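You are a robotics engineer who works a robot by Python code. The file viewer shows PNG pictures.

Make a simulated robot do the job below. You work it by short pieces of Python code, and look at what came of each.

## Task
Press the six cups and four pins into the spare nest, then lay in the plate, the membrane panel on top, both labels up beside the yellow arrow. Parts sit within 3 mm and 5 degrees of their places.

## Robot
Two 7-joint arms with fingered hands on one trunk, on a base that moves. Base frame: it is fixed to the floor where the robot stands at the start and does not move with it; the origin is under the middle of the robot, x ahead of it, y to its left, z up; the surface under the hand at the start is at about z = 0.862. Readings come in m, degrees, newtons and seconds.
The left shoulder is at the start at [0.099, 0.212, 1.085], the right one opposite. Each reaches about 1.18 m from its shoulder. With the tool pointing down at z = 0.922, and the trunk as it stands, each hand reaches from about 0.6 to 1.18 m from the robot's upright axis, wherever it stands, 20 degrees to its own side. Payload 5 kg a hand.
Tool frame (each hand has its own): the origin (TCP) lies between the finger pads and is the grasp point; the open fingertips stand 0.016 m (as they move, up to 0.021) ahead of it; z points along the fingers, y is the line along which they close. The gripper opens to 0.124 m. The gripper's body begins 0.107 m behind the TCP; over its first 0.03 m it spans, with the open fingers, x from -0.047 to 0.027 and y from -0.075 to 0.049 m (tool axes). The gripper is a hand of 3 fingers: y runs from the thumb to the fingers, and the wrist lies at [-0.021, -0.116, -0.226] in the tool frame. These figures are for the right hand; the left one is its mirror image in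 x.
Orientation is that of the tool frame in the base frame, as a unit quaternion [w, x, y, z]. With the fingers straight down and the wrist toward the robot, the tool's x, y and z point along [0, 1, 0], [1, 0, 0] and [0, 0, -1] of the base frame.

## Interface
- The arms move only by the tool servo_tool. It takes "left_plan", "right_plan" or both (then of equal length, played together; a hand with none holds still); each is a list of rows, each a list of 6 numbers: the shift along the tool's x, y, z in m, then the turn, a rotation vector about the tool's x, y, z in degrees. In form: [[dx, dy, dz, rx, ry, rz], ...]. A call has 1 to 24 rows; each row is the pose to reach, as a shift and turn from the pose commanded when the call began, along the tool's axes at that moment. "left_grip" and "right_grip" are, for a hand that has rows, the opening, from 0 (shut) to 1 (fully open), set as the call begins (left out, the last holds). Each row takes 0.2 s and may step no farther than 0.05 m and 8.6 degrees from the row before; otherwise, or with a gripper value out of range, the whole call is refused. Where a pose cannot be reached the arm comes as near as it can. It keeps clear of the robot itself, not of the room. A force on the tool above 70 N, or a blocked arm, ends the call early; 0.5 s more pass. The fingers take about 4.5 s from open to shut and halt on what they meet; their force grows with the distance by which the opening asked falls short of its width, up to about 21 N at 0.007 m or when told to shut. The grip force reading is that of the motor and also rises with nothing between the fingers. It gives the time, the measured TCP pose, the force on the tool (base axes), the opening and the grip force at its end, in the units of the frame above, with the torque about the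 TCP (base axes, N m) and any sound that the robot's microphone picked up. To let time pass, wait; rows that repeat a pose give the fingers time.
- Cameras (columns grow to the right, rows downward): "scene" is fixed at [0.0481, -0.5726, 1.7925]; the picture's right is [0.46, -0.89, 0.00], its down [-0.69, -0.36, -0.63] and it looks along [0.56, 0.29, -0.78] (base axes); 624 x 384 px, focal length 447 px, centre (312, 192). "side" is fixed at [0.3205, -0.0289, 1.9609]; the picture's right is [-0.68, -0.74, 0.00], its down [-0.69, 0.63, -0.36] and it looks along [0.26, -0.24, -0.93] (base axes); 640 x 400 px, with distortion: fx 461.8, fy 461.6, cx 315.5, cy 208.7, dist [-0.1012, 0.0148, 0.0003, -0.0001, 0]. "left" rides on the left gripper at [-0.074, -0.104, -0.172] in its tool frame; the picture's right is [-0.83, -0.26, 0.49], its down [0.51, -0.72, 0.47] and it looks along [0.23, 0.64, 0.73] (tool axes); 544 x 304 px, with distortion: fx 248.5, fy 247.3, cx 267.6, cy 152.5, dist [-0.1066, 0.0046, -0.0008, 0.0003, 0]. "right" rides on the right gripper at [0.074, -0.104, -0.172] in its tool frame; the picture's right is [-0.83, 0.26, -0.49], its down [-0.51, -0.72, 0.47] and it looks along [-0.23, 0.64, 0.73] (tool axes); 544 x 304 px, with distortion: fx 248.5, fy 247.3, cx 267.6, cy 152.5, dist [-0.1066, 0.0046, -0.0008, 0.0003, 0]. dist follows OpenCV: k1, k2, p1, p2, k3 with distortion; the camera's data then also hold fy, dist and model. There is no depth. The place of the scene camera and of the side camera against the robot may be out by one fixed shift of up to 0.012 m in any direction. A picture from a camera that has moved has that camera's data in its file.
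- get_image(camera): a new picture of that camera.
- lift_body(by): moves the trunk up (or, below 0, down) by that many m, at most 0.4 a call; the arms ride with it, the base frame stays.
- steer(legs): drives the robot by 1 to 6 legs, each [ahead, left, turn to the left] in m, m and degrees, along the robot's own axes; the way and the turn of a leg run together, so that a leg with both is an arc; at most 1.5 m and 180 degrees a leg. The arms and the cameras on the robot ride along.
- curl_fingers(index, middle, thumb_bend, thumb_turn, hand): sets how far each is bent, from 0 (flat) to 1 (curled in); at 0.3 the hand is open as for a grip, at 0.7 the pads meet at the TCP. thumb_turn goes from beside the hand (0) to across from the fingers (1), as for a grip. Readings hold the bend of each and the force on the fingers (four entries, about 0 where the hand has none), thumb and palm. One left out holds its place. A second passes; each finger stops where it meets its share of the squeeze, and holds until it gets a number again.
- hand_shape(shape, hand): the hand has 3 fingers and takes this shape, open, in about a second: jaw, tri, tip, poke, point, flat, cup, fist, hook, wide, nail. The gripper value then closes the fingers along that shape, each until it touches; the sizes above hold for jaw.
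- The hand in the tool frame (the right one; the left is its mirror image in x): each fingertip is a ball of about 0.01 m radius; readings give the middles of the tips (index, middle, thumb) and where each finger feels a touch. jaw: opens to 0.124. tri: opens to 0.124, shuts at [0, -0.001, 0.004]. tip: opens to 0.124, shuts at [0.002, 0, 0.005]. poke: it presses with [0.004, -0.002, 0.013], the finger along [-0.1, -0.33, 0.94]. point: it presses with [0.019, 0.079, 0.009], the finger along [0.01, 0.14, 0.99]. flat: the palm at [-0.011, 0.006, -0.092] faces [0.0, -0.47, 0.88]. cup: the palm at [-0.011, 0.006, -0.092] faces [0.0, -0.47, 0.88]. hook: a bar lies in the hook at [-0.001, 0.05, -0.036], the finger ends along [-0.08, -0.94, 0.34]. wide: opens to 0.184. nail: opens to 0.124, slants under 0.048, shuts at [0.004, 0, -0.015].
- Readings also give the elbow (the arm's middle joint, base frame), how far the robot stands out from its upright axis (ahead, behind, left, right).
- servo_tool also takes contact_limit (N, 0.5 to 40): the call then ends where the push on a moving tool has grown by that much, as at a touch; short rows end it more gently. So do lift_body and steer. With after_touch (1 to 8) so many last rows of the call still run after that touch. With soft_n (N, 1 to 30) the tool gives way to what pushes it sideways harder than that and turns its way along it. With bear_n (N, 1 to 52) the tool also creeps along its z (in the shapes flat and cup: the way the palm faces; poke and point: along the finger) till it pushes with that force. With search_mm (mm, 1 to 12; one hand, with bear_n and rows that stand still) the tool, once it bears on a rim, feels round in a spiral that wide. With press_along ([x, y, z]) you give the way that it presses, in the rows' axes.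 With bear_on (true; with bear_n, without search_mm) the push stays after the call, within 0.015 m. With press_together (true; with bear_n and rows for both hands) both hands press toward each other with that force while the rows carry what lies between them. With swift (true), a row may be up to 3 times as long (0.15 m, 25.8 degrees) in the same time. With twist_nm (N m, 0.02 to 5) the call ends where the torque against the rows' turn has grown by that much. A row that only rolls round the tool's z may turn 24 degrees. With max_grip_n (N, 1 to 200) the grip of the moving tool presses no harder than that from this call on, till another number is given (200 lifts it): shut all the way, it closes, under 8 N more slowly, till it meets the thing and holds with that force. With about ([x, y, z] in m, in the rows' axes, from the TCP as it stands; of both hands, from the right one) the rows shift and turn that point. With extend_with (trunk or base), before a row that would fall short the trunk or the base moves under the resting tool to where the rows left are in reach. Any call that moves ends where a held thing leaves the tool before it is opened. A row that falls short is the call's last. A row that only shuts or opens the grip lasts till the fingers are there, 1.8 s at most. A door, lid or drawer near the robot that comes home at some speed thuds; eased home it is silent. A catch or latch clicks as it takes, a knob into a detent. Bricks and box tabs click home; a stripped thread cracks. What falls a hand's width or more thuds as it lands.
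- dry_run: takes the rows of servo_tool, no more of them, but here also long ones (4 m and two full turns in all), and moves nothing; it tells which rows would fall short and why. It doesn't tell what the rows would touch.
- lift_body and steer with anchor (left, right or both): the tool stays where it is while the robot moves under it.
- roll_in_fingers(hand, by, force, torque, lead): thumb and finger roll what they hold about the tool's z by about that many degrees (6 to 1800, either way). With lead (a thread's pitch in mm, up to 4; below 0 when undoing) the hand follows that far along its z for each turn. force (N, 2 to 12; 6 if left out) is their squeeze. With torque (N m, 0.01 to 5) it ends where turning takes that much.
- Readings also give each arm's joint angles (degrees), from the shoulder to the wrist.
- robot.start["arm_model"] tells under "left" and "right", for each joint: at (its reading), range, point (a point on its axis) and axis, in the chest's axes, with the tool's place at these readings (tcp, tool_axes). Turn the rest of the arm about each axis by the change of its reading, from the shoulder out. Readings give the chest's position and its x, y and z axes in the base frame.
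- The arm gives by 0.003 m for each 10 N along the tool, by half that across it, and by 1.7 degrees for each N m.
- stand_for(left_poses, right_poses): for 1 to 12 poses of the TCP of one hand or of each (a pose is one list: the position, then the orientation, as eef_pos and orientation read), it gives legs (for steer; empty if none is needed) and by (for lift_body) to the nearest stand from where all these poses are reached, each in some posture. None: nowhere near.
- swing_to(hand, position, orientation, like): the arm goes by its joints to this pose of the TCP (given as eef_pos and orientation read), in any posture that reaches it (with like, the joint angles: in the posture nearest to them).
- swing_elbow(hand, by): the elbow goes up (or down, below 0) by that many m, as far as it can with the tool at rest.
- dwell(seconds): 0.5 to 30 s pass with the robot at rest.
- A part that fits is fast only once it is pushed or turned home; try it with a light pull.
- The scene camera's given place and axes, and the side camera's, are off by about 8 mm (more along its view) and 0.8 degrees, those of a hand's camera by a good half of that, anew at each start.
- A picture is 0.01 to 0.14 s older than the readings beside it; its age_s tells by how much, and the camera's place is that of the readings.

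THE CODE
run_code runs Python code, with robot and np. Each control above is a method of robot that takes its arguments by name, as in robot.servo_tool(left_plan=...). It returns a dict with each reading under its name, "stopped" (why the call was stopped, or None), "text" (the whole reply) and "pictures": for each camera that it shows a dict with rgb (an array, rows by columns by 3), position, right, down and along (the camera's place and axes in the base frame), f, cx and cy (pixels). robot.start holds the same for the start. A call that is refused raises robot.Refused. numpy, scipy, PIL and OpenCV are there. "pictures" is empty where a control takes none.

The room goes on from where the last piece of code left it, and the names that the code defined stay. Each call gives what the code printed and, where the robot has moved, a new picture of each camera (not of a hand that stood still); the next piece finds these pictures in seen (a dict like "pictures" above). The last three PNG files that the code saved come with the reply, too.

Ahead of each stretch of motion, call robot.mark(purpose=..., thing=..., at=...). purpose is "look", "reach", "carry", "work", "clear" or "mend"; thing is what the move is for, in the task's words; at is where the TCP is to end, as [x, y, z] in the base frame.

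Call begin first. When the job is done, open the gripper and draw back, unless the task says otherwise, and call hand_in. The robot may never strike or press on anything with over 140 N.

Request:
begin()

```text
The code runs in /workdir/runs/start0.
time_s: 0.0
left_eef_pos: [0.6772, 0.0085, 1.191]
left_orientation: [0.001, 0.708, 0.707, 0.0]
left_force: [0.8, 0.1, 0.2]
left_wrist_torque: [0.0, 0.01, 0.02]
left_grip_width: 0.124
left_grasp_force: 0.0
left_shape: jaw
left_bend: [0.3, 0.3, 0.3, 0.97]
left_finger forces: [0.0, 0.1, 0.0, 0.1, 0.1, 0.1]
left_fingertips: [[-0.0096, 0.0708, 0.0038], [0.0163, 0.0706, 0.0054], [-0.0008, -0.0716, 0.0019]]
left_joint angles: [135.3, 26.4, -56.8, 108.3, 70.5, -115.2, 70.1]
left_elbow: [0.5323, 0.3978, 1.1735]
right_eef_pos: [0.5011, -0.6206, 1.174]
right_orientation: [0.0, 0.707, 0.708, 0.001]
right_force: [0.2, -0.5, -0.1]
right_wrist_torque: [0.01, 0.03, 0.02]
right_grip_width: 0.1237
right_grasp_force: 0.0
right_shape: jaw
right_bend: [0.3, 0.3, 0.3, 0.97]
right_finger forces: [0.1, 0.1, 0.1, 0.0, 0.0, 0.0]
right_fingertips: [[0.0082, 0.0712, 0.0036], [-0.0158, 0.0716, 0.0049], [0.0001, -0.0717, 0.0011]]
right_joint angles: [37.3, 82.1, 51.3, 107.1, 88.2, -106.3, 11.4]
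right_elbow: [0.1221, -0.6907, 1.0452]
trunk travel left (down, up): [-0.274, 0.29]
robot x, y, heading: [-0.0001, 0.0033, 0.1]
stands out: [0.773, 0.297, 0.486, 0.766]
chest position: [0.0842, 0.0005, 1.0955]
chest axes: [[0.8067, 0.0, -0.5909], [0.0, 1.0, 0.0], [0.5909, 0.0, 0.8067]]
at 0 s; pictures: scene, right, left, side
```

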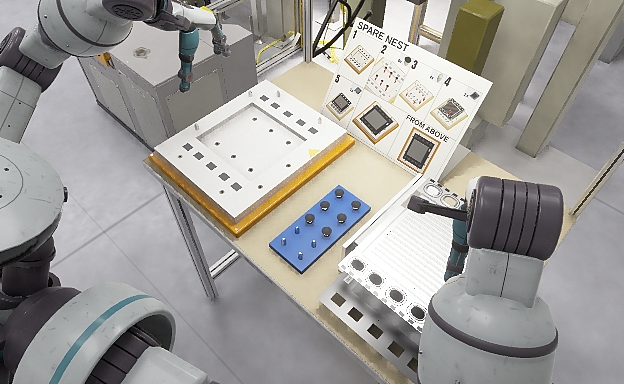

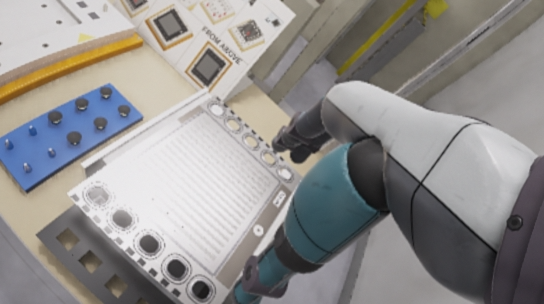

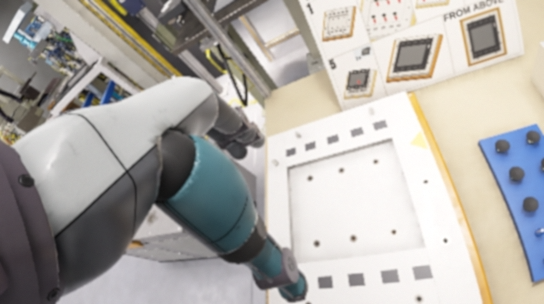

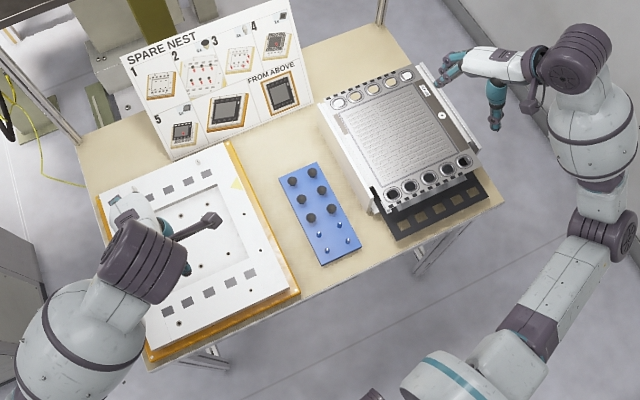

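```python
import cv2, os, pickle
from PIL import Image
P0=robot.start['pictures']
for k,v in P0.items():
    print(k,{a:(b if a!='rgb' else b.shape) for a,b in v.items()})
print({k:v for k,v in robot.start.items() if k not in('pictures','text')})
def crop(pic,x0,y0,x1,y1,s,name):
    im=pic['rgb'][y0:y1,x0:x1]
    im=cv2.resize(im,None,fx=s,fy=s,interpolation=cv2.INTER_CUBIC)
    Image.fromarray(im).save(name)
crop(P0['side'],110,0,320,165,6,'a.png')
crop(P0['scene'],310,10,500,190,6,'b.png')
crop(P0['side'],300,40,520,260,5,'c.png')
```

```text
scene {'position': array([ 0.0481, -0.5726,  1.7925]), 'right': array([ 0.4608, -0.8875,  0.    ]), 'down': array([-0.6901, -0.3583, -0.6287]), 'along': array([ 0.558 ,  0.2897, -0.7776]), 'f': 447.4, 'cx': 312.0, 'cy': 192.0, 'age_s': 0.112, 'rgb': (384, 624, 3)}
right {'position': array([ 0.3977, -0.5457,  1.3466]), 'right': array([ 0.2624, -0.8297,  0.4927]), 'down': array([-0.7205, -0.508 , -0.4719]), 'along': array([ 0.6418, -0.2312, -0.7312]), 'f': 248.5, 'cx': 267.6, 'cy': 152.5, 'fy': 247.3, 'dist': array([-0.1066,  0.0046, -0.0008,  0.0003,  0.    ]), 'model': 'radial', 'age_s': 0.015, 'rgb': (304, 544, 3)}
left {'position': array([ 0.5745, -0.0669,  1.3617]), 'right': array([-0.2619, -0.8303, -0.492 ]), 'down': array([-0.7216,  0.507 , -0.4715]), 'along': array([ 0.6409,  0.2316, -0.7319]), 'f': 248.5, 'cx': 267.6, 'cy': 152.5, 'fy': 247.3, 'dist': array([-0.1066,  0.0046, -0.0008,  0.0003,  0.    ]), 'model': 'radial', 'age_s': 0.019, 'rgb': (304, 544, 3)}
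side {'position': array([ 0.3205, -0.0289,  1.9609]), 'right': array([-0.6758, -0.7371,  0.    ]), 'down': array([-0.689 ,  0.6317, -0.3552]), 'along': array([ 0.2618, -0.24  , -0.9348]), 'f': 461.8, 'cx': 315.5, 'cy': 208.7, 'fy': 461.6, 'dist': array([-1.012e-01,  1.480e-02,  3.000e-04, -1.000e-04,  0.000e+00]), 'model': 'radial', 'age_s': 0.1, 'rgb': (400, 640, 3)}
{'stopped': None, 'time_s': 0.0, 'left_eef_pos': [0.6772, 0.0085, 1.191], 'left_orientation': [0.001, 0.708, 0.707, 0.0], 'left_force': [0.8, 0.1, 0.2], 'left_wrist_torque': [0.0, 0.01, 0.02], 'left_grip_width': 0.124, 'left_grasp_force': 0.0, 'left_shape': 'jaw', 'left_bend': [0.3, 0.3, 0.3, 0.97], 'left_finger forces': [0.0, 0.1, 0.0, 0.1, 0.1, 0.1], 'left_fingertips': [[-0.0096, 0.0708, 0.0038], [0.0163, 0.0706, 0.0054], [-0.0008, -0.0716, 0.0019]], 'left_joint angles': [135.3, 26.4, -56.8, 108.3, 70.5, -115.2, 70.1], 'left_elbow': [0.5323, 0.3978, 1.1735], 'right_eef_pos': [0.5011, -0.6206, 1.174], 'right_orientation': [0.0, 0.707, 0.708, 0.001], 'right_force': [0.2, -0.5, -0.1], 'right_wrist_torque': [0.01, 0.03, 0.02], 'right_grip_width': 0.1237, 'right_grasp_force': 0.0, 'right_shape': 'jaw', 'right_bend': [0.3, 0.3, 0.3, 0.97], 'right_finger forces': [0.1, 0.1, 0.1, 0.0, 0.0, 0.0], 'right_fingertips': [[0.0082, 0.0712, 0.0036], [-0.0158, 0.0716, 0.0049], [0.0001, -0.0717, 0.0011]], 'right_joint angles': [37.3, 82.1, 51.3, 107.1, 88.2, -106.3, 11.4], 'right_elbow': [0.1221, -0.6907, 1.0452], 'trunk travel left (down, up)': [-0.274, 0.29], 'robot x, y, heading': [-0.0001, 0.0033, 0.1], 'stands out': [0.773, 0.297, 0.486, 0.766], 'chest position': [0.0842, 0.0005, 1.0955], 'chest axes': [[0.8067, 0.0, -0.5909], [0.0, 1.0, 0.0], [0.5909, 0.0, 0.8067]], 'arm_model': {'left': {'at': [135.26, 26.43, -56.79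, 108.29, 70.52, -115.17, 70.1], 'range': [[-66.0, 170.0], [-23.0, 147.0], [-147.0, 147.0], [2.0, 144.0], [-164.0, 164.0], [-115.0, 115.0], [-172.0, 172.0]], 'point': [[0.02, 0.1279, 0.0], [0.02, 0.2117, 0.0], [0.1105, 0.2756, 0.0913], [0.317, 0.3977, 0.3276], [0.2921, 0.2842, 0.4156], [0.1965, 0.0286, 0.5411], [0.2492, 0.0286, 0.5252]], 'axis': [[0.0, -1.0, 0.0], [-0.7103, 0.0, 0.7039], [-0.6304, -0.4451, -0.6361], [0.7659, -0.4904, -0.4158], [0.3182, 0.8511, -0.4176], [-0.2714, -0.3403, -0.9003], [-0.9574, -0.0001, 0.2886]], 'slides': [False, False, False, False, False, False, False], 'tcp': [0.4232, 0.0073, 0.4276], 'tool_axes': [[-0.0001, 1.0, 0.0], [0.8067, 0.0, 0.5909], [0.5909, 0.0001, -0.8067]]}, 'right': {'at': [37.33, 82.09, 51.31, 107.14, 88.21, -106.33, 11.38], 'range': [[-66.0, 170.0], [-23.0, 147.0], [-147.0, 147.0], [2.0, 144.0], [-164.0, 164.0], [-115.0, 115.0], [-172.0, 172.0]], 'point': [[0.02, -0.128, 0.0], [0.02, -0.2117, 0.0], [0.032, -0.3539, -0.0157], [0.0609, -0.6894, -0.0166], [0.0644, -0.6978, 0.1289], [0.0651, -0.641, 0.4237], [0.1178, -0.641, 0.4079]], 'axis': [[0.0, -1.0, 0.0], [-0.7951, 0.0, -0.6065], [0.0834, -0.9905, -0.1094], [-0.9961, -0.086, 0.019], [0.0024, 0.1893, 0.9819], [0.0569, -0.9804, 0.1888], [0.9574, 0.0, -0.2887]], 'slides': [False, False, False, False, False, False, False], 'tcp': [0.2918, -0.6196, 0.3102], 'tool_axes': [[0.0001, 1.0, 0.0001], [0.8068, -0.0001, 0.5909], [0.5909, 0.0, -0.8068]]}}}
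at 0 s; pictures: a.png, b.png, c.png
```

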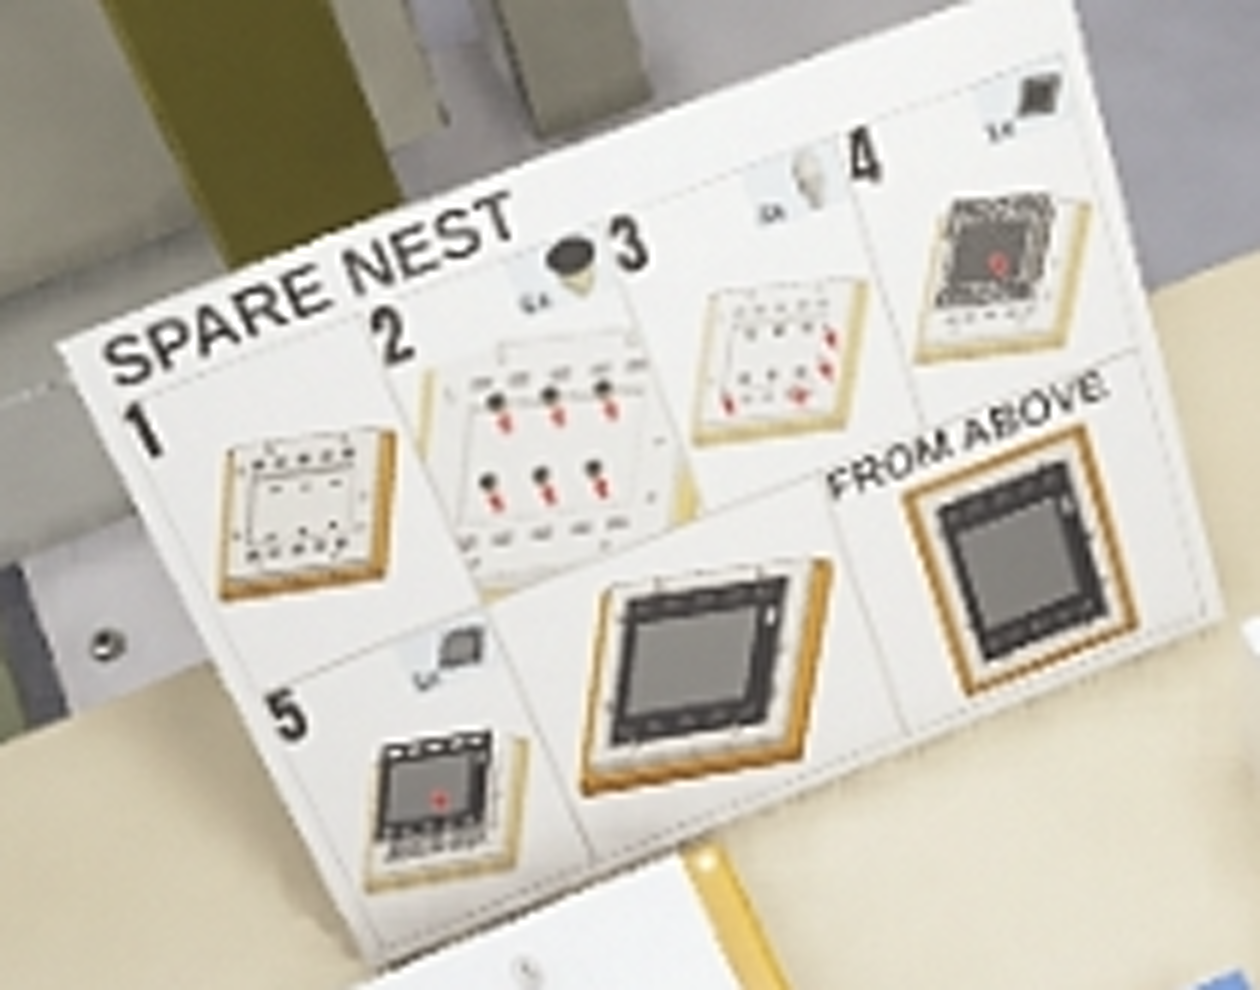

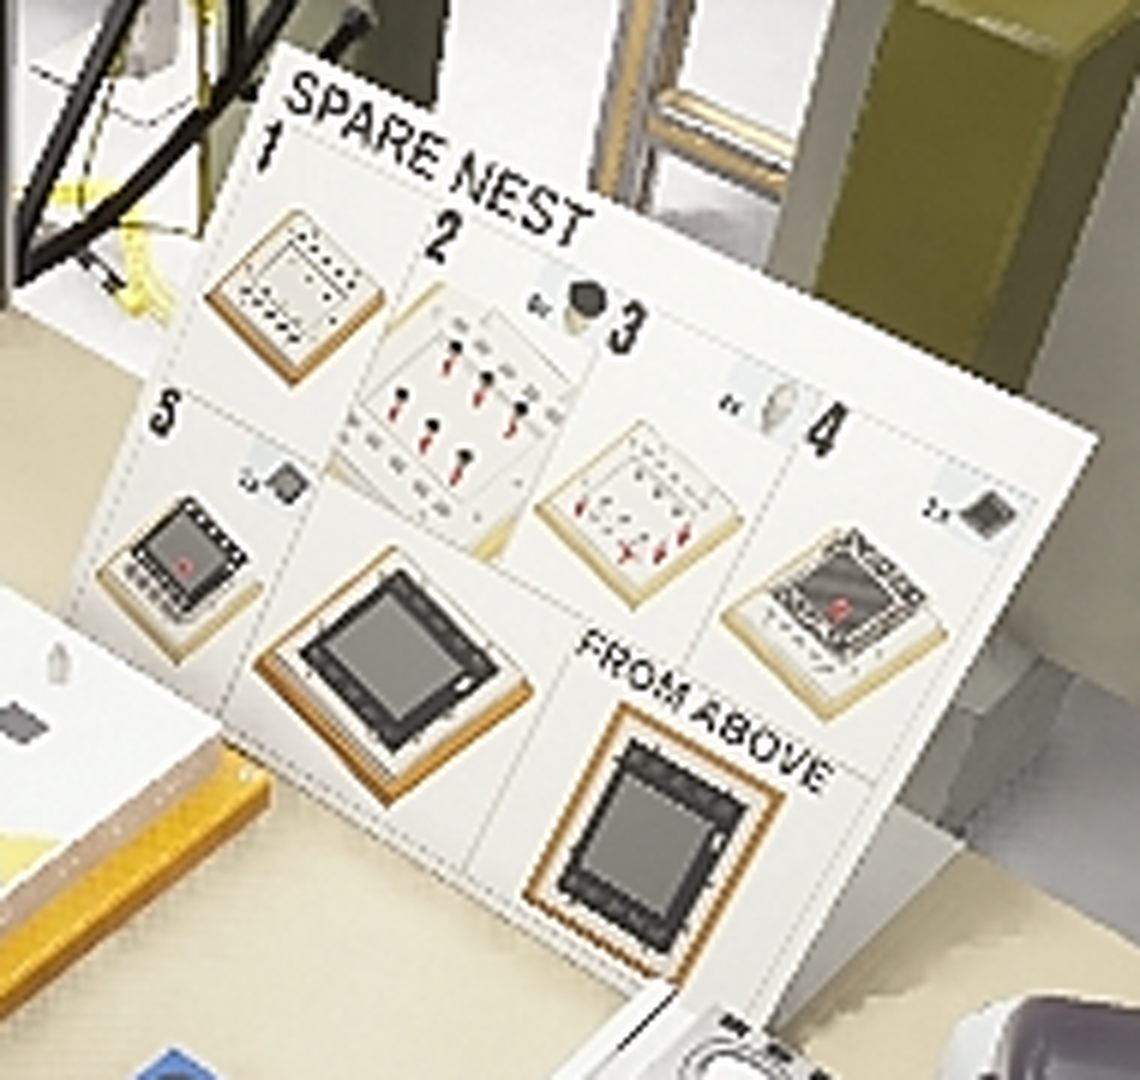

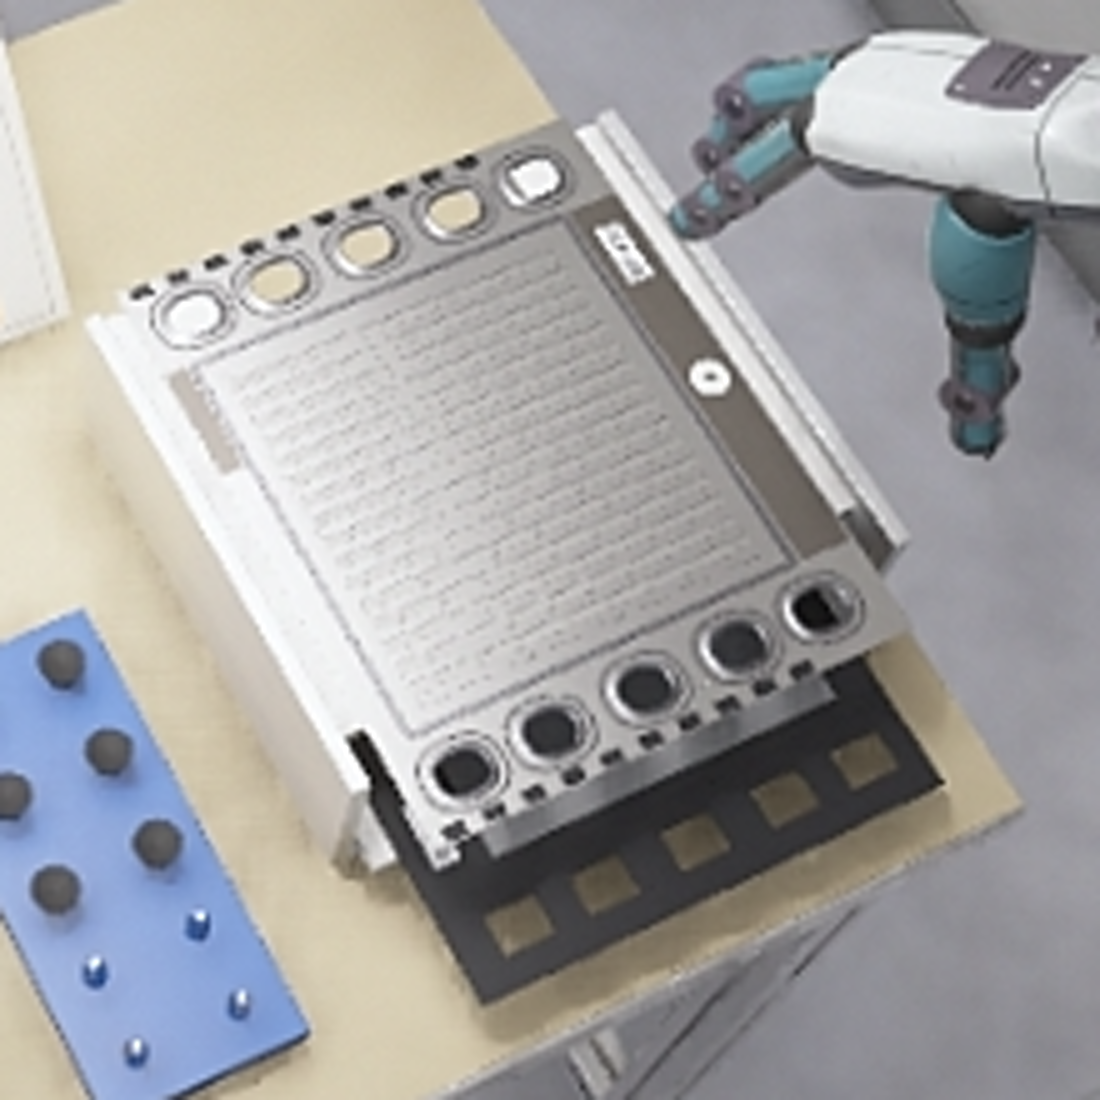

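```python
crop(P0['scene'],135,70,365,245,6,'a.png')
crop(P0['side'],85,130,310,380,5,'b.png')
crop(P0['scene'],255,165,475,384,5,'c.png')
```

```text
at 0 s; pictures: a.png, b.png, c.png
```

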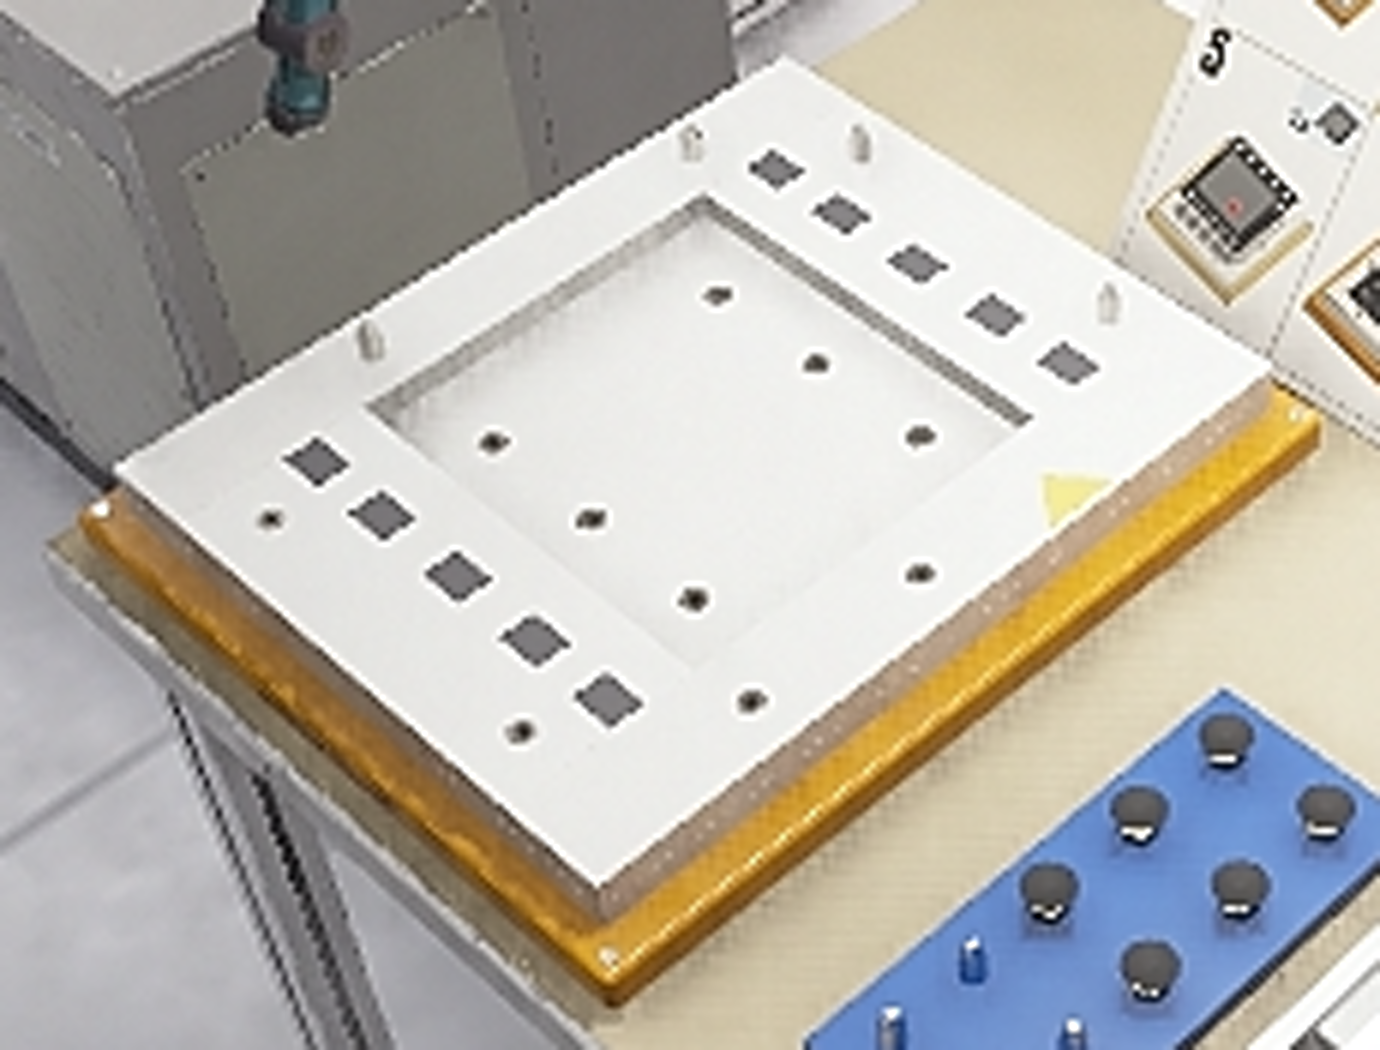

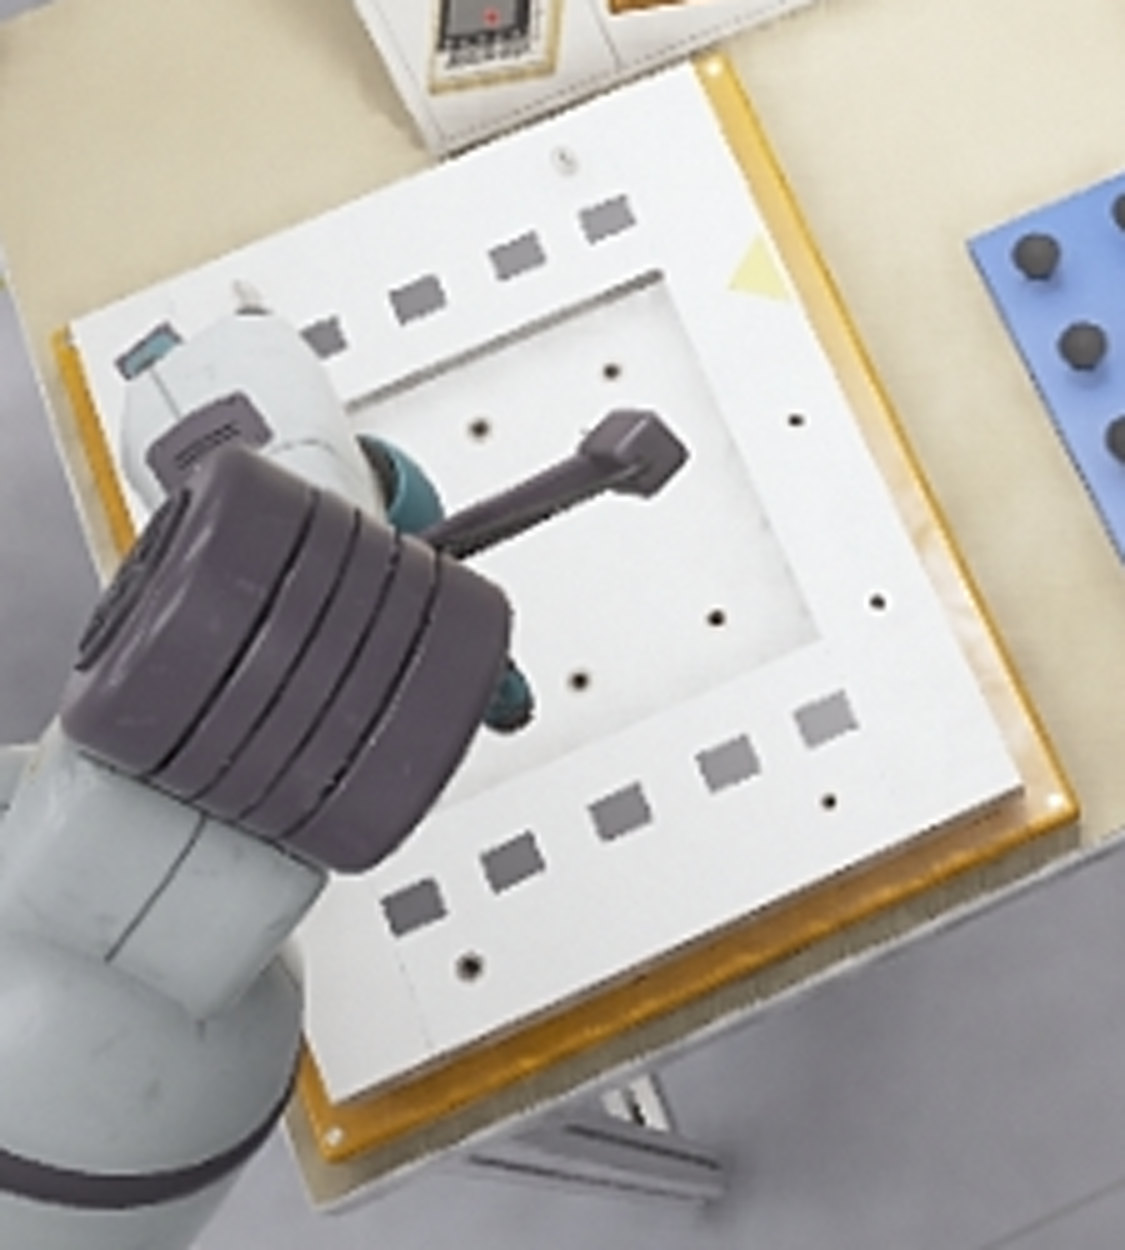

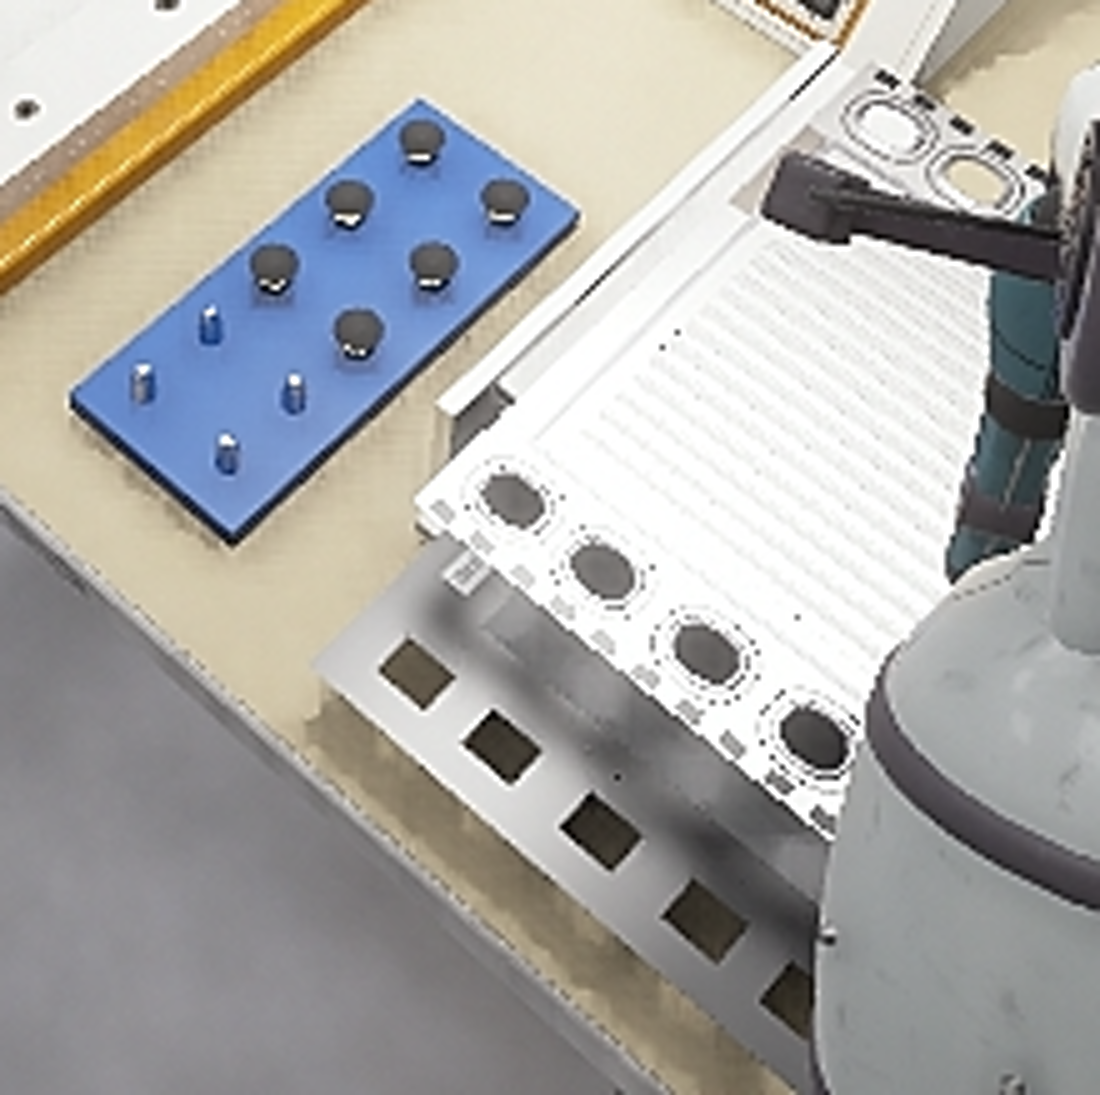

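```python
crop(P0['left'],250,0,544,304,4,'a.png')
crop(P0['right'],0,0,330,304,4,'b.png')
crop(P0['right'],0,70,160,200,8,'c.png')
```

```text
at 0 s; pictures: a.png, b.png, c.png
```

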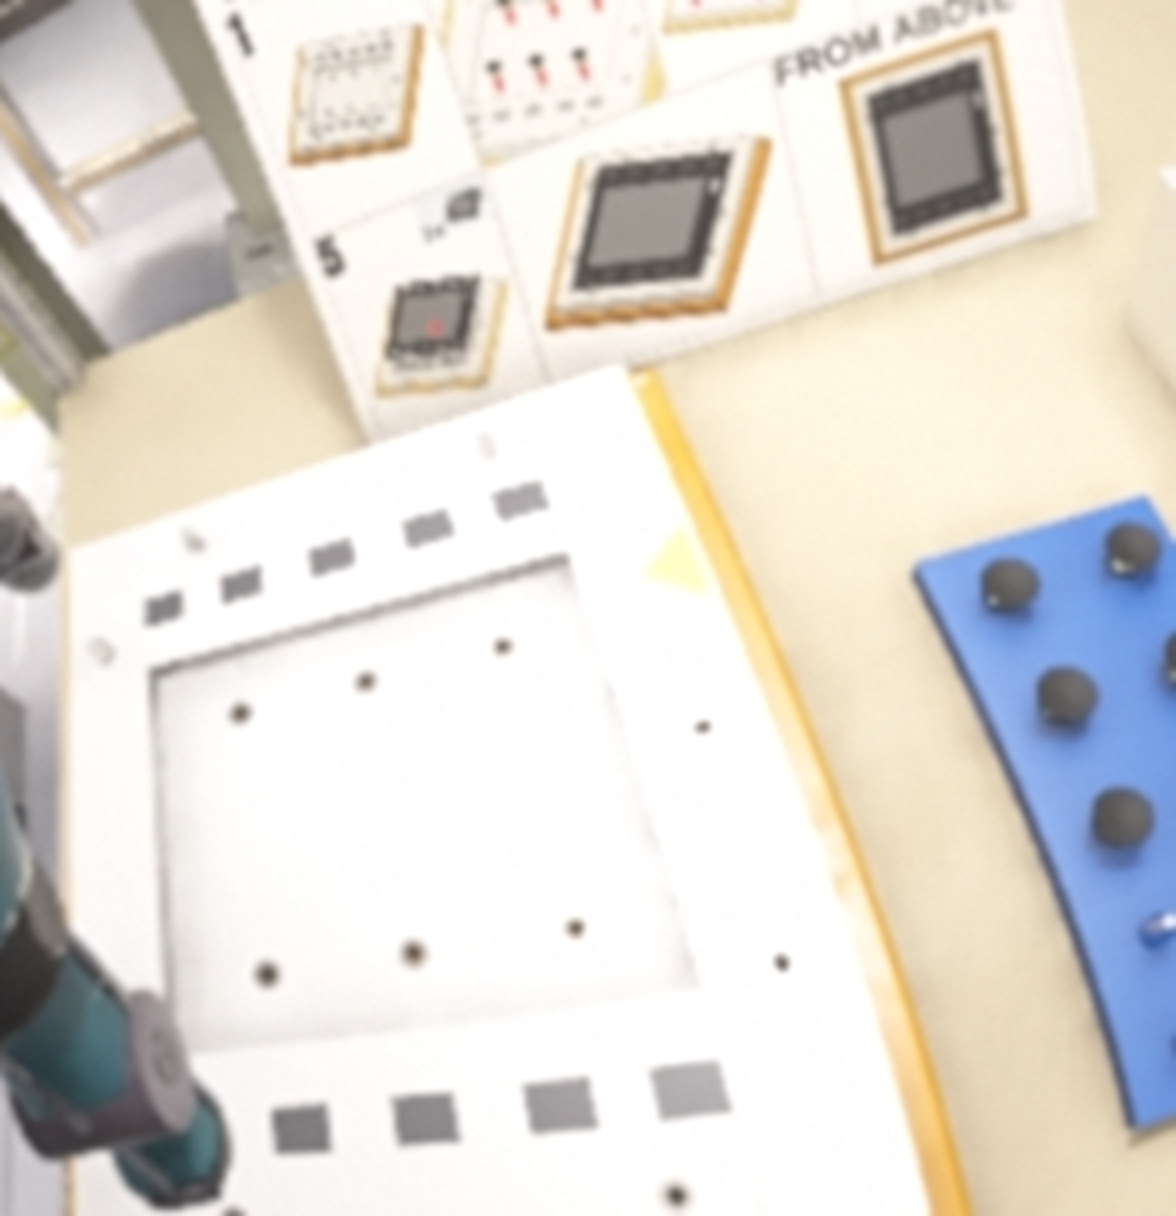

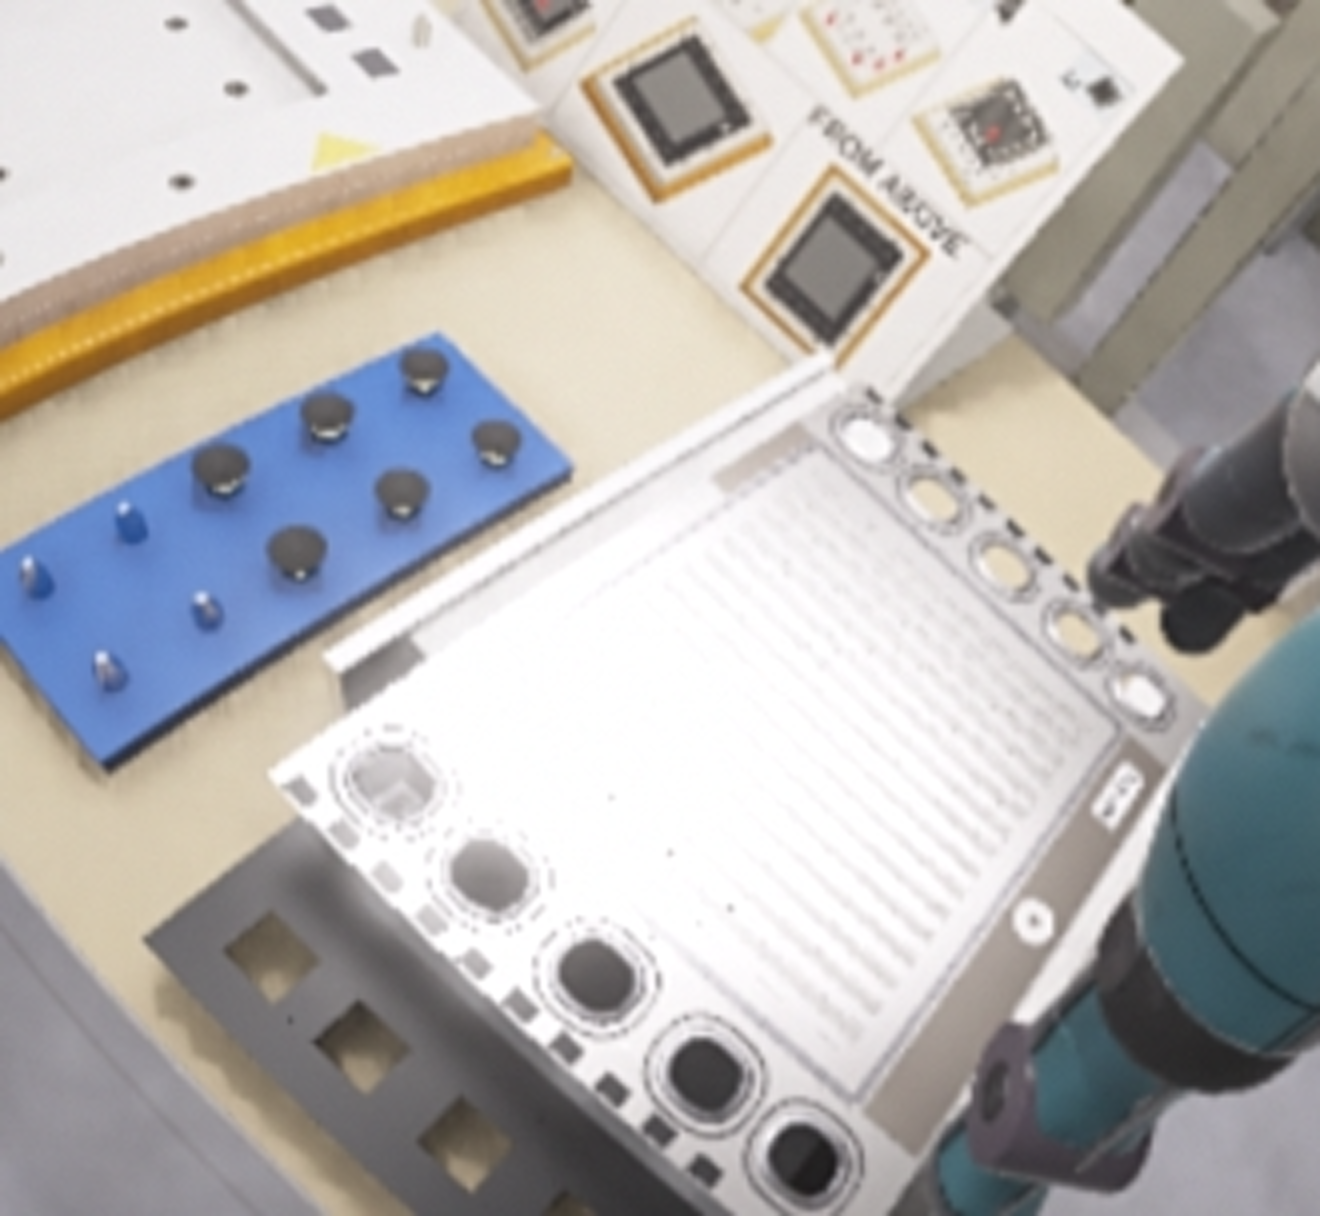

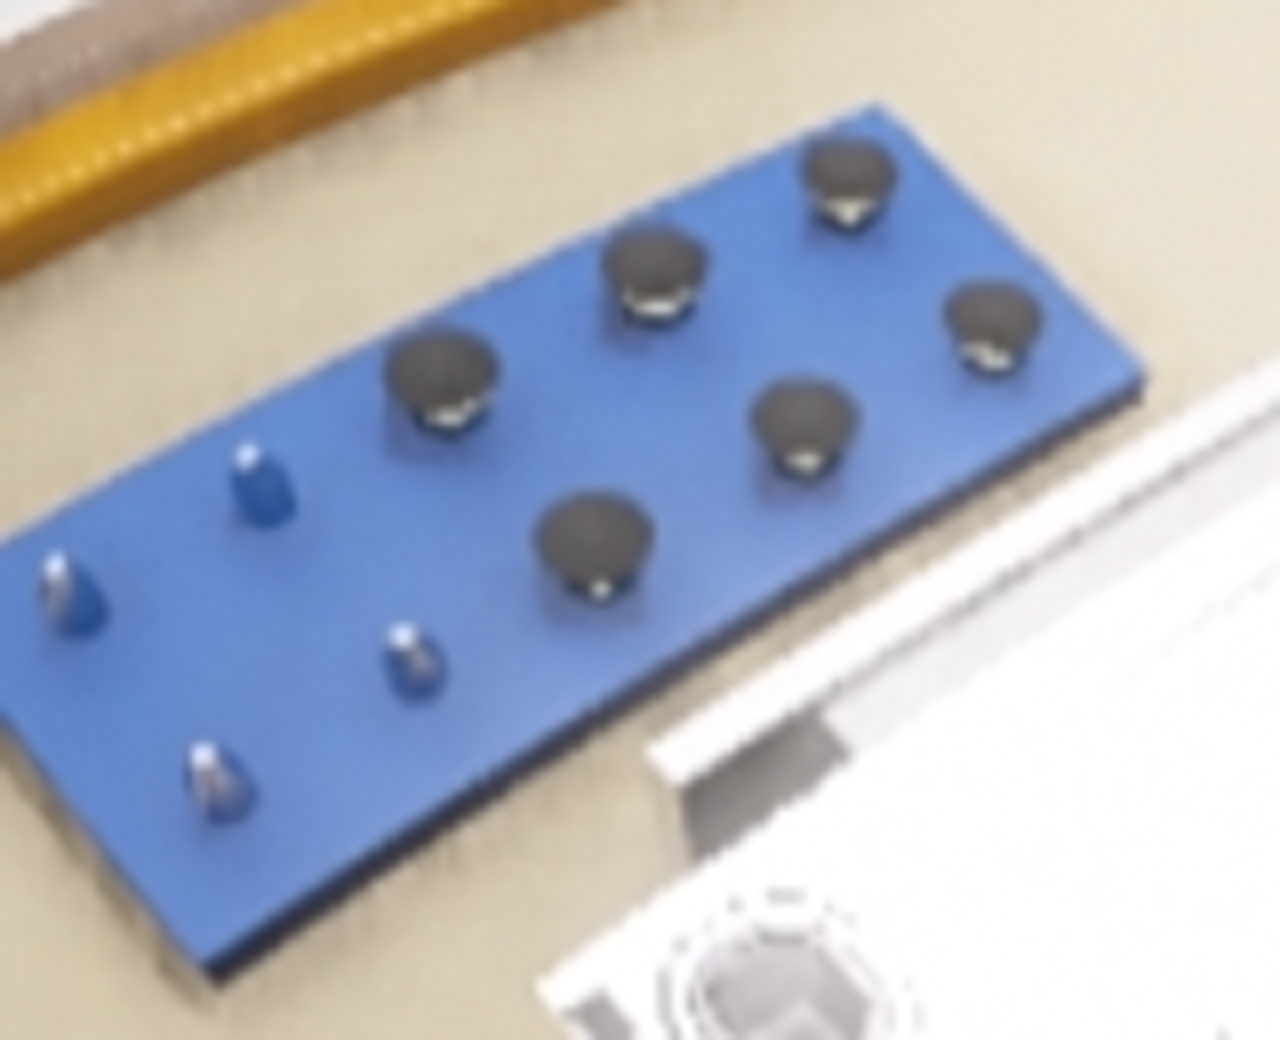

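```python
from scipy.spatial.transform import Rotation as Rot
from scipy.optimize import least_squares
np.set_printoptions(precision=4,suppress=True,linewidth=160)
def camR(p): 
    R=np.array([p['right'],p['down'],p['along']]).T
    u,s,vt=np.linalg.svd(R); return u@vt
def K(p): return np.array([[p['f'],0,p['cx']],[0,p.get('fy',p['f']),p['cy']],[0,0,1.]])
def D(p): return np.array(p.get('dist',np.zeros(5)),float)
def projc(p,Xc):
    Xc=np.atleast_2d(Xc); x=Xc[:,0]/Xc[:,2]; y=Xc[:,1]/Xc[:,2]
    k1,k2,p1,p2,k3=D(p); r2=x*x+y*y; g=1+k1*r2+k2*r2*r2+k3*r2**3
    xd=x*g+2*p1*x*y+p2*(r2+2*x*x); yd=y*g+p1*(r2+2*y*y)+2*p2*x*y
    return np.c_[p['f']*xd+p['cx'],p.get('fy',p['f'])*yd+p['cy']]
def rayc(p,uv):
    uv=np.atleast_2d(np.array(uv,float))
    n=cv2.undistortPointsIter(uv.reshape(-1,1,2),K(p),D(p),None,None,(cv2.TERM_CRITERIA_COUNT|cv2.TERM_CRITERIA_EPS,100,1e-9)).reshape(-1,2) if hasattr(cv2,'undistortPointsIter') else None
    if n is None:
        n=np.c_[(uv[:,0]-p['cx'])/p['f'],(uv[:,1]-p['cy'])/p.get('fy',p['f'])]
        for i in range(60):
            e=uv-projc(p,np.c_[n,np.ones(len(n))]); n=n+e/p['f']
    r=np.c_[n,np.ones(len(n))]; return r/np.linalg.norm(r,axis=1)[:,None]
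def blob(p,u,v,r=4,dark=True):
    g=p['rgb'].astype(float).mean(2)
    for it in range(4):
        x0,y0=int(round(u)),int(round(v)); R=r+2
        ys,xs=np.mgrid[max(0,y0-R):min(g.shape[0],y0+R+1),max(0,x0-R):min(g.shape[1],x0+R+1)]
        d=np.hypot(xs-u,ys-v); w=g[ys,xs]
        bg=np.median(w[(d>r)&(d<=R)])
        w=np.clip((bg-w) if dark else (w-bg),0,None); w=np.clip(w-0.15*w[d<=r].max(),0,None)*(d<=r)
        u=(w*xs).sum()/w.sum(); v=(w*ys).sum()/w.sum()
    return np.array([u,v])
def c2p(x0,y0,s,u,v): return (x0+(u+.5)/s-.5,y0+(v+.5)/s-.5)
obs={}
def add(cam,x0,y0,s,d,r=None):
    for k,(u,v) in d.items():
        q=np.array(c2p(x0,y0,s,u,v))
        if r: q=blob(P0[cam],*q,r=r)
        obs[(cam,k)]=q
add('scene',135,70,6,dict(hFL=(717,294),hFM=(816,363),hFR=(920,436),hNL=(492,442),hNM=(591,518),hNR=(693,598),pRF=(920,573),pRN=(751,700),pNR=(520,731),pNL=(270,518)),4)
add('scene',135,70,6,dict(sF1=(775,168),sF2=(840,214),sF3=(917,263),sF4=(995,315),sF5=(1068,363),sN1=(316,461),sN2=(381,515),sN3=(458,576),sN4=(535,640),sN5=(608,699)),6)
add('scene',135,70,6,dict(cNL=(113,467),cNR=(598,886),cFR=(1272,367),cFL=(783,57),rFL=(704,193),rFR=(1035,417),rNL=(365,406)))
add('side',85,130,5,dict(hFM=(480,428),hFR=(611,371),hNM=(580,681),hNR=(716,618),pRF=(796,420),pRN=(877,601),pNR=(829,801),pNL=(469,967)),4)
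add('side',85,130,5,dict(sF3=(417,298),sF4=(517,256),sF5=(607,218),sN1=(414,906),sN2=(512,861),sN3=(619,812),sN4=(728,762),sN5=(826,718)),7)
add('side',85,130,5,dict(cNL=(333,1102),cNR=(1024,785),cFR=(693,62),cFL=(66,325),rFR=(661,268)))
add('left',250,0,4,dict(hFL=(240,712),hFM=(366,681),hFR=(503,646),hNL=(266,973),hNM=(413,952),hNR=(575,928),pRF=(703,726),pRN=(782,962),pNR=(676,1195)),5)
add('left',250,0,4,dict(sF1=(163,608),sF2=(241,584),sF3=(331,557),sF4=(428,528),sF5=(520,499),sN2=(301,1128),sN3=(426,1118),sN4=(560,1105),sN5=(691,1090)))
add('left',250,0,4,dict(cFR=(622,364),rFL=(149,667),rFR=(568,553)))
add('right',0,0,4,dict(hFM=(176,23),hFR=(236,89),pRF=(181,181)),4)
add('right',0,0,4,dict(sF4=(329,18),sF5=(375,63),cFR=(541,110)))
# tray
add('scene',255,165,5,dict(tFL=(419,98),tFR=(580,212),tNR=(233,535),tNL=(69,395),c1=(422,136),c2=(505,197),c3=(349,198),c4=(434,261),c5=(274,262),c6=(358,328),p1=(209,311),p2=(294,378),p3=(142,368),p4=(227,438)))
add('right',0,70,8,dict(tFL=(877,100),tFR=(1147,368),tNR=(207,965),c1=(848,166),c2=(993,313),c3=(654,259),c4=(804,414),c5=(441,366),c6=(594,533),p1=(246,455),p2=(402,634),p3=(54,563),p4=(203,753)))
add('side',300,40,5,dict(tFR=(80,607),tNR=(310,1033),c2=(60,663),c4=(108,751),c5=(55,888),c6=(157,844),p1=(93,965),p2=(198,919),p3=(135,1046),p4=(239,998)))
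add('side',85,130,5,dict(tFL=(967,241),c1=(1036,256),c3=(1082,346)))
add('left',250,0,4,dict(tFL=(917,562),tFR=(1143,495),c1=(1011,582),c2=(1134,545),c3=(1068,693),c5=(1123,816)))
# membrane & plate
add('side',300,40,5,dict(mN1=(463,770),mN2=(551,730),mN3=(644,688),mN4=(736,647),mN5=(821,608),mF1=(193,315),mF2=(276,281),mF3=(364,245),mF4=(453,209),mF5=(533,177),qN1=(519,926),qN2=(606,885),qN3=(695,842),qN4=(784,800),qN5=(865,762),qNL=(483,1005),qNR=(945,783),mNR=(906,632),mFL=(118,292),mFR=(566,119)))
add('scene',255,165,5,dict(mN1=(512,501),mN2=(603,571),mN3=(706,653),mN4=(815,738),mF1=(889,129),mF2=(977,184),qN1=(416,674),qN2=(502,746),qN3=(600,830),qN4=(704,920),qNL=(311,667),mNL=(414,499),mFL=(868,60)))
add('right',0,0,4,dict(mN1=(391,783),mN2=(489,874),mN3=(597,974),mN4=(705,1075),mN5=(803,1162),mF1=(868,435),mF2=(933,499),mF3=(1004,567),mF4=(1076,634),mF5=(1140,694),qN1=(271,957),qN2=(362,1048),qN3=(464,1144),qNL=(143,938),mNL=(268,773)))
cams=['scene','side','left','right']
names=sorted({k for c,k in obs if sum((cc,k) in obs for cc in cams)>=2})
def tri(rays):
    A=np.zeros((3,3));b=np.zeros(3)
    for o,d in rays:
        M=np.eye(3)-np.outer(d,d);A+=M;b+=M@o
    return np.linalg.solve(A,b)
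X0=np.array([tri([(P0[c]['position'],camR(P0[c])@rayc(P0[c],obs[(c,k)])[0]) for c in cams if (c,k) in obs]) for k in names])
sig={'scene':(0.008,0.6),'side':(0.008,0.6),'left':(0.003,0.35),'right':(0.003,0.35)}
def res(x,off=0.0):
    r=[];X=x[24:].reshape(-1,3)
    for i,c in enumerate(cams):
        dt=x[6*i:6*i+3];dr=x[6*i+3:6*i+6]
        R=Rot.from_rotvec(dr).as_matrix()@camR(P0[c]);t=P0[c]['position']+dt
        idx=[j for j,k in enumerate(names) if (c,k) in obs]
        r.append(((projc(P0[c],(X[idx]-t)@R)-off-np.array([obs[(c,names[j])] for j in idx]))/0.35).ravel())
        r.append(dt/sig[c][0]);r.append(np.degrees(dr)/sig[c][1])
    return np.concatenate(r)
s=least_squares(res,np.r_[np.zeros(24),X0.ravel()],loss='soft_l1')
print(s.cost,len(s.fun))
for i,c in enumerate(cams): print(c,s.x[6*i:6*i+3],np.degrees(s.x[6*i+3:6*i+6]))
XP=dict(zip(names,s.x[24:].reshape(-1,3)))
for k in names: print(k,XP[k],[c for c in cams if (c,k) in obs])
BA0=s
```

```text
31.722996339993045 350
scene [-0.0113  0.0002 -0.0026] [-0.7504 -0.0292 -0.8191]
side [ 0.0004 -0.0072 -0.0033] [-0.0404 -0.0586  0.1017]
left [-0.0011  0.0015  0.0007] [0.2406 0.302  0.4599]
right [ 0.0024 -0.0006  0.0001] [-0.1764 -0.0401 -0.7829]
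c1 [ 0.7207 -0.3193  0.885 ] ['scene', 'side', 'left', 'right']
c2 [ 0.7047 -0.3734  0.8846] ['scene', 'side', 'left', 'right']
c3 [ 0.6677 -0.3034  0.8848] ['scene', 'side', 'left', 'right']
c4 [ 0.6518 -0.3574  0.8845] ['scene', 'side', 'right']
c5 [ 0.615  -0.2875  0.8844] ['scene', 'side', 'left', 'right']
c6 [ 0.5986 -0.3414  0.8842] ['scene', 'side', 'right']
cFL [1.0178 0.0739 0.903 ] ['scene', 'side']
cFR [ 0.9166 -0.2538  0.9063] ['scene', 'side', 'left', 'right']
cNL [0.6155 0.1911 0.9051] ['scene', 'side']
cNR [ 0.5166 -0.1333  0.9071] ['scene', 'side']
hFL [0.8554 0.0168 0.8894] ['scene', 'left']
hFM [ 0.8343 -0.0509  0.8905] ['scene', 'side', 'left', 'right']
hFR [ 0.8141 -0.1186  0.8906] ['scene', 'side', 'left', 'right']
hNL [0.7196 0.0576 0.8895] ['scene', 'left']
hNM [ 0.6991 -0.0101  0.8897] ['scene', 'side', 'left']
hNR [ 0.6786 -0.078   0.8903] ['scene', 'side', 'left']
mF1 [ 0.7821 -0.5366  0.948 ] ['scene', 'side', 'right']
mF2 [ 0.7693 -0.5841  0.9459] ['scene', 'side', 'right']
mF3 [ 0.7546 -0.6346  0.945 ] ['side', 'right']
mF4 [ 0.739  -0.6861  0.9455] ['side', 'right']
mF5 [ 0.724  -0.732   0.9471] ['side', 'right']
mFL [ 0.8164 -0.5155  0.9514] ['scene', 'side']
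mN1 [ 0.5091 -0.4546  0.9487] ['scene', 'side', 'right']
mN2 [ 0.4961 -0.5016  0.9486] ['scene', 'side', 'right']
mN3 [ 0.4815 -0.5527  0.9464] ['scene', 'side', 'right']
mN4 [ 0.4655 -0.6039  0.9466] ['scene', 'side', 'right']
mN5 [ 0.4505 -0.65    0.9481] ['side', 'right']
mNL [ 0.4927 -0.4165  0.9442] ['scene', 'right']
p1 [ 0.5715 -0.2738  0.8887] ['scene', 'side', 'right']
p2 [ 0.5551 -0.3281  0.8888] ['scene', 'side', 'right']
p3 [ 0.5282 -0.261   0.8891] ['scene', 'side', 'right']
p4 [ 0.512  -0.3147  0.889 ] ['scene', 'side', 'right']
pNL [0.6223 0.1084 0.9043] ['scene', 'side']
pNR [ 0.5702 -0.0613  0.9064] ['scene', 'side', 'left']
pRF [ 0.7252 -0.1679  0.9069] ['scene', 'side', 'left', 'right']
pRN [ 0.6281 -0.1389  0.9069] ['scene', 'side', 'left']
qN1 [ 0.4453 -0.4422  0.8877] ['scene', 'side', 'right']
qN2 [ 0.4309 -0.4891  0.8895] ['scene', 'side', 'right']
qN3 [ 0.4158 -0.5394  0.8892] ['scene', 'side', 'right']
qN4 [ 0.401  -0.5904  0.8876] ['scene', 'side']
qNL [ 0.4289 -0.3994  0.888 ] ['scene', 'side', 'right']
rFL [0.9006 0.0506 0.9071] ['scene', 'left']
rFR [ 0.8335 -0.169   0.9077] ['scene', 'side', 'left']
sF1 [0.9344 0.0297 0.9053] ['scene', 'left']
sF2 [ 0.919  -0.0178  0.9068] ['scene', 'left']
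sF3 [ 0.904  -0.0687  0.9065] ['scene', 'side', 'left']
sF4 [ 0.8885 -0.1201  0.9064] ['scene', 'side', 'left', 'right']
sF5 [ 0.8744 -0.1665  0.907 ] ['scene', 'side', 'left', 'right']
sN1 [0.6614 0.1118 0.904 ] ['scene', 'side']
sN2 [0.6472 0.0649 0.9044] ['scene', 'side', 'left']
sN3 [0.6314 0.0132 0.9053] ['scene', 'side', 'left']
sN4 [ 0.6157 -0.0381  0.906 ] ['scene', 'side', 'left']
sN5 [ 0.6012 -0.0847  0.907 ] ['scene', 'side', 'left']
tFL [ 0.7567 -0.3026  0.8686] ['scene', 'side', 'left', 'right']
tFR [ 0.7266 -0.4075  0.8667] ['scene', 'side', 'left', 'right']
tNR [ 0.4805 -0.3343  0.8647] ['scene', 'side', 'right']
at 0 s; pictures: none, as the robot has not moved
```

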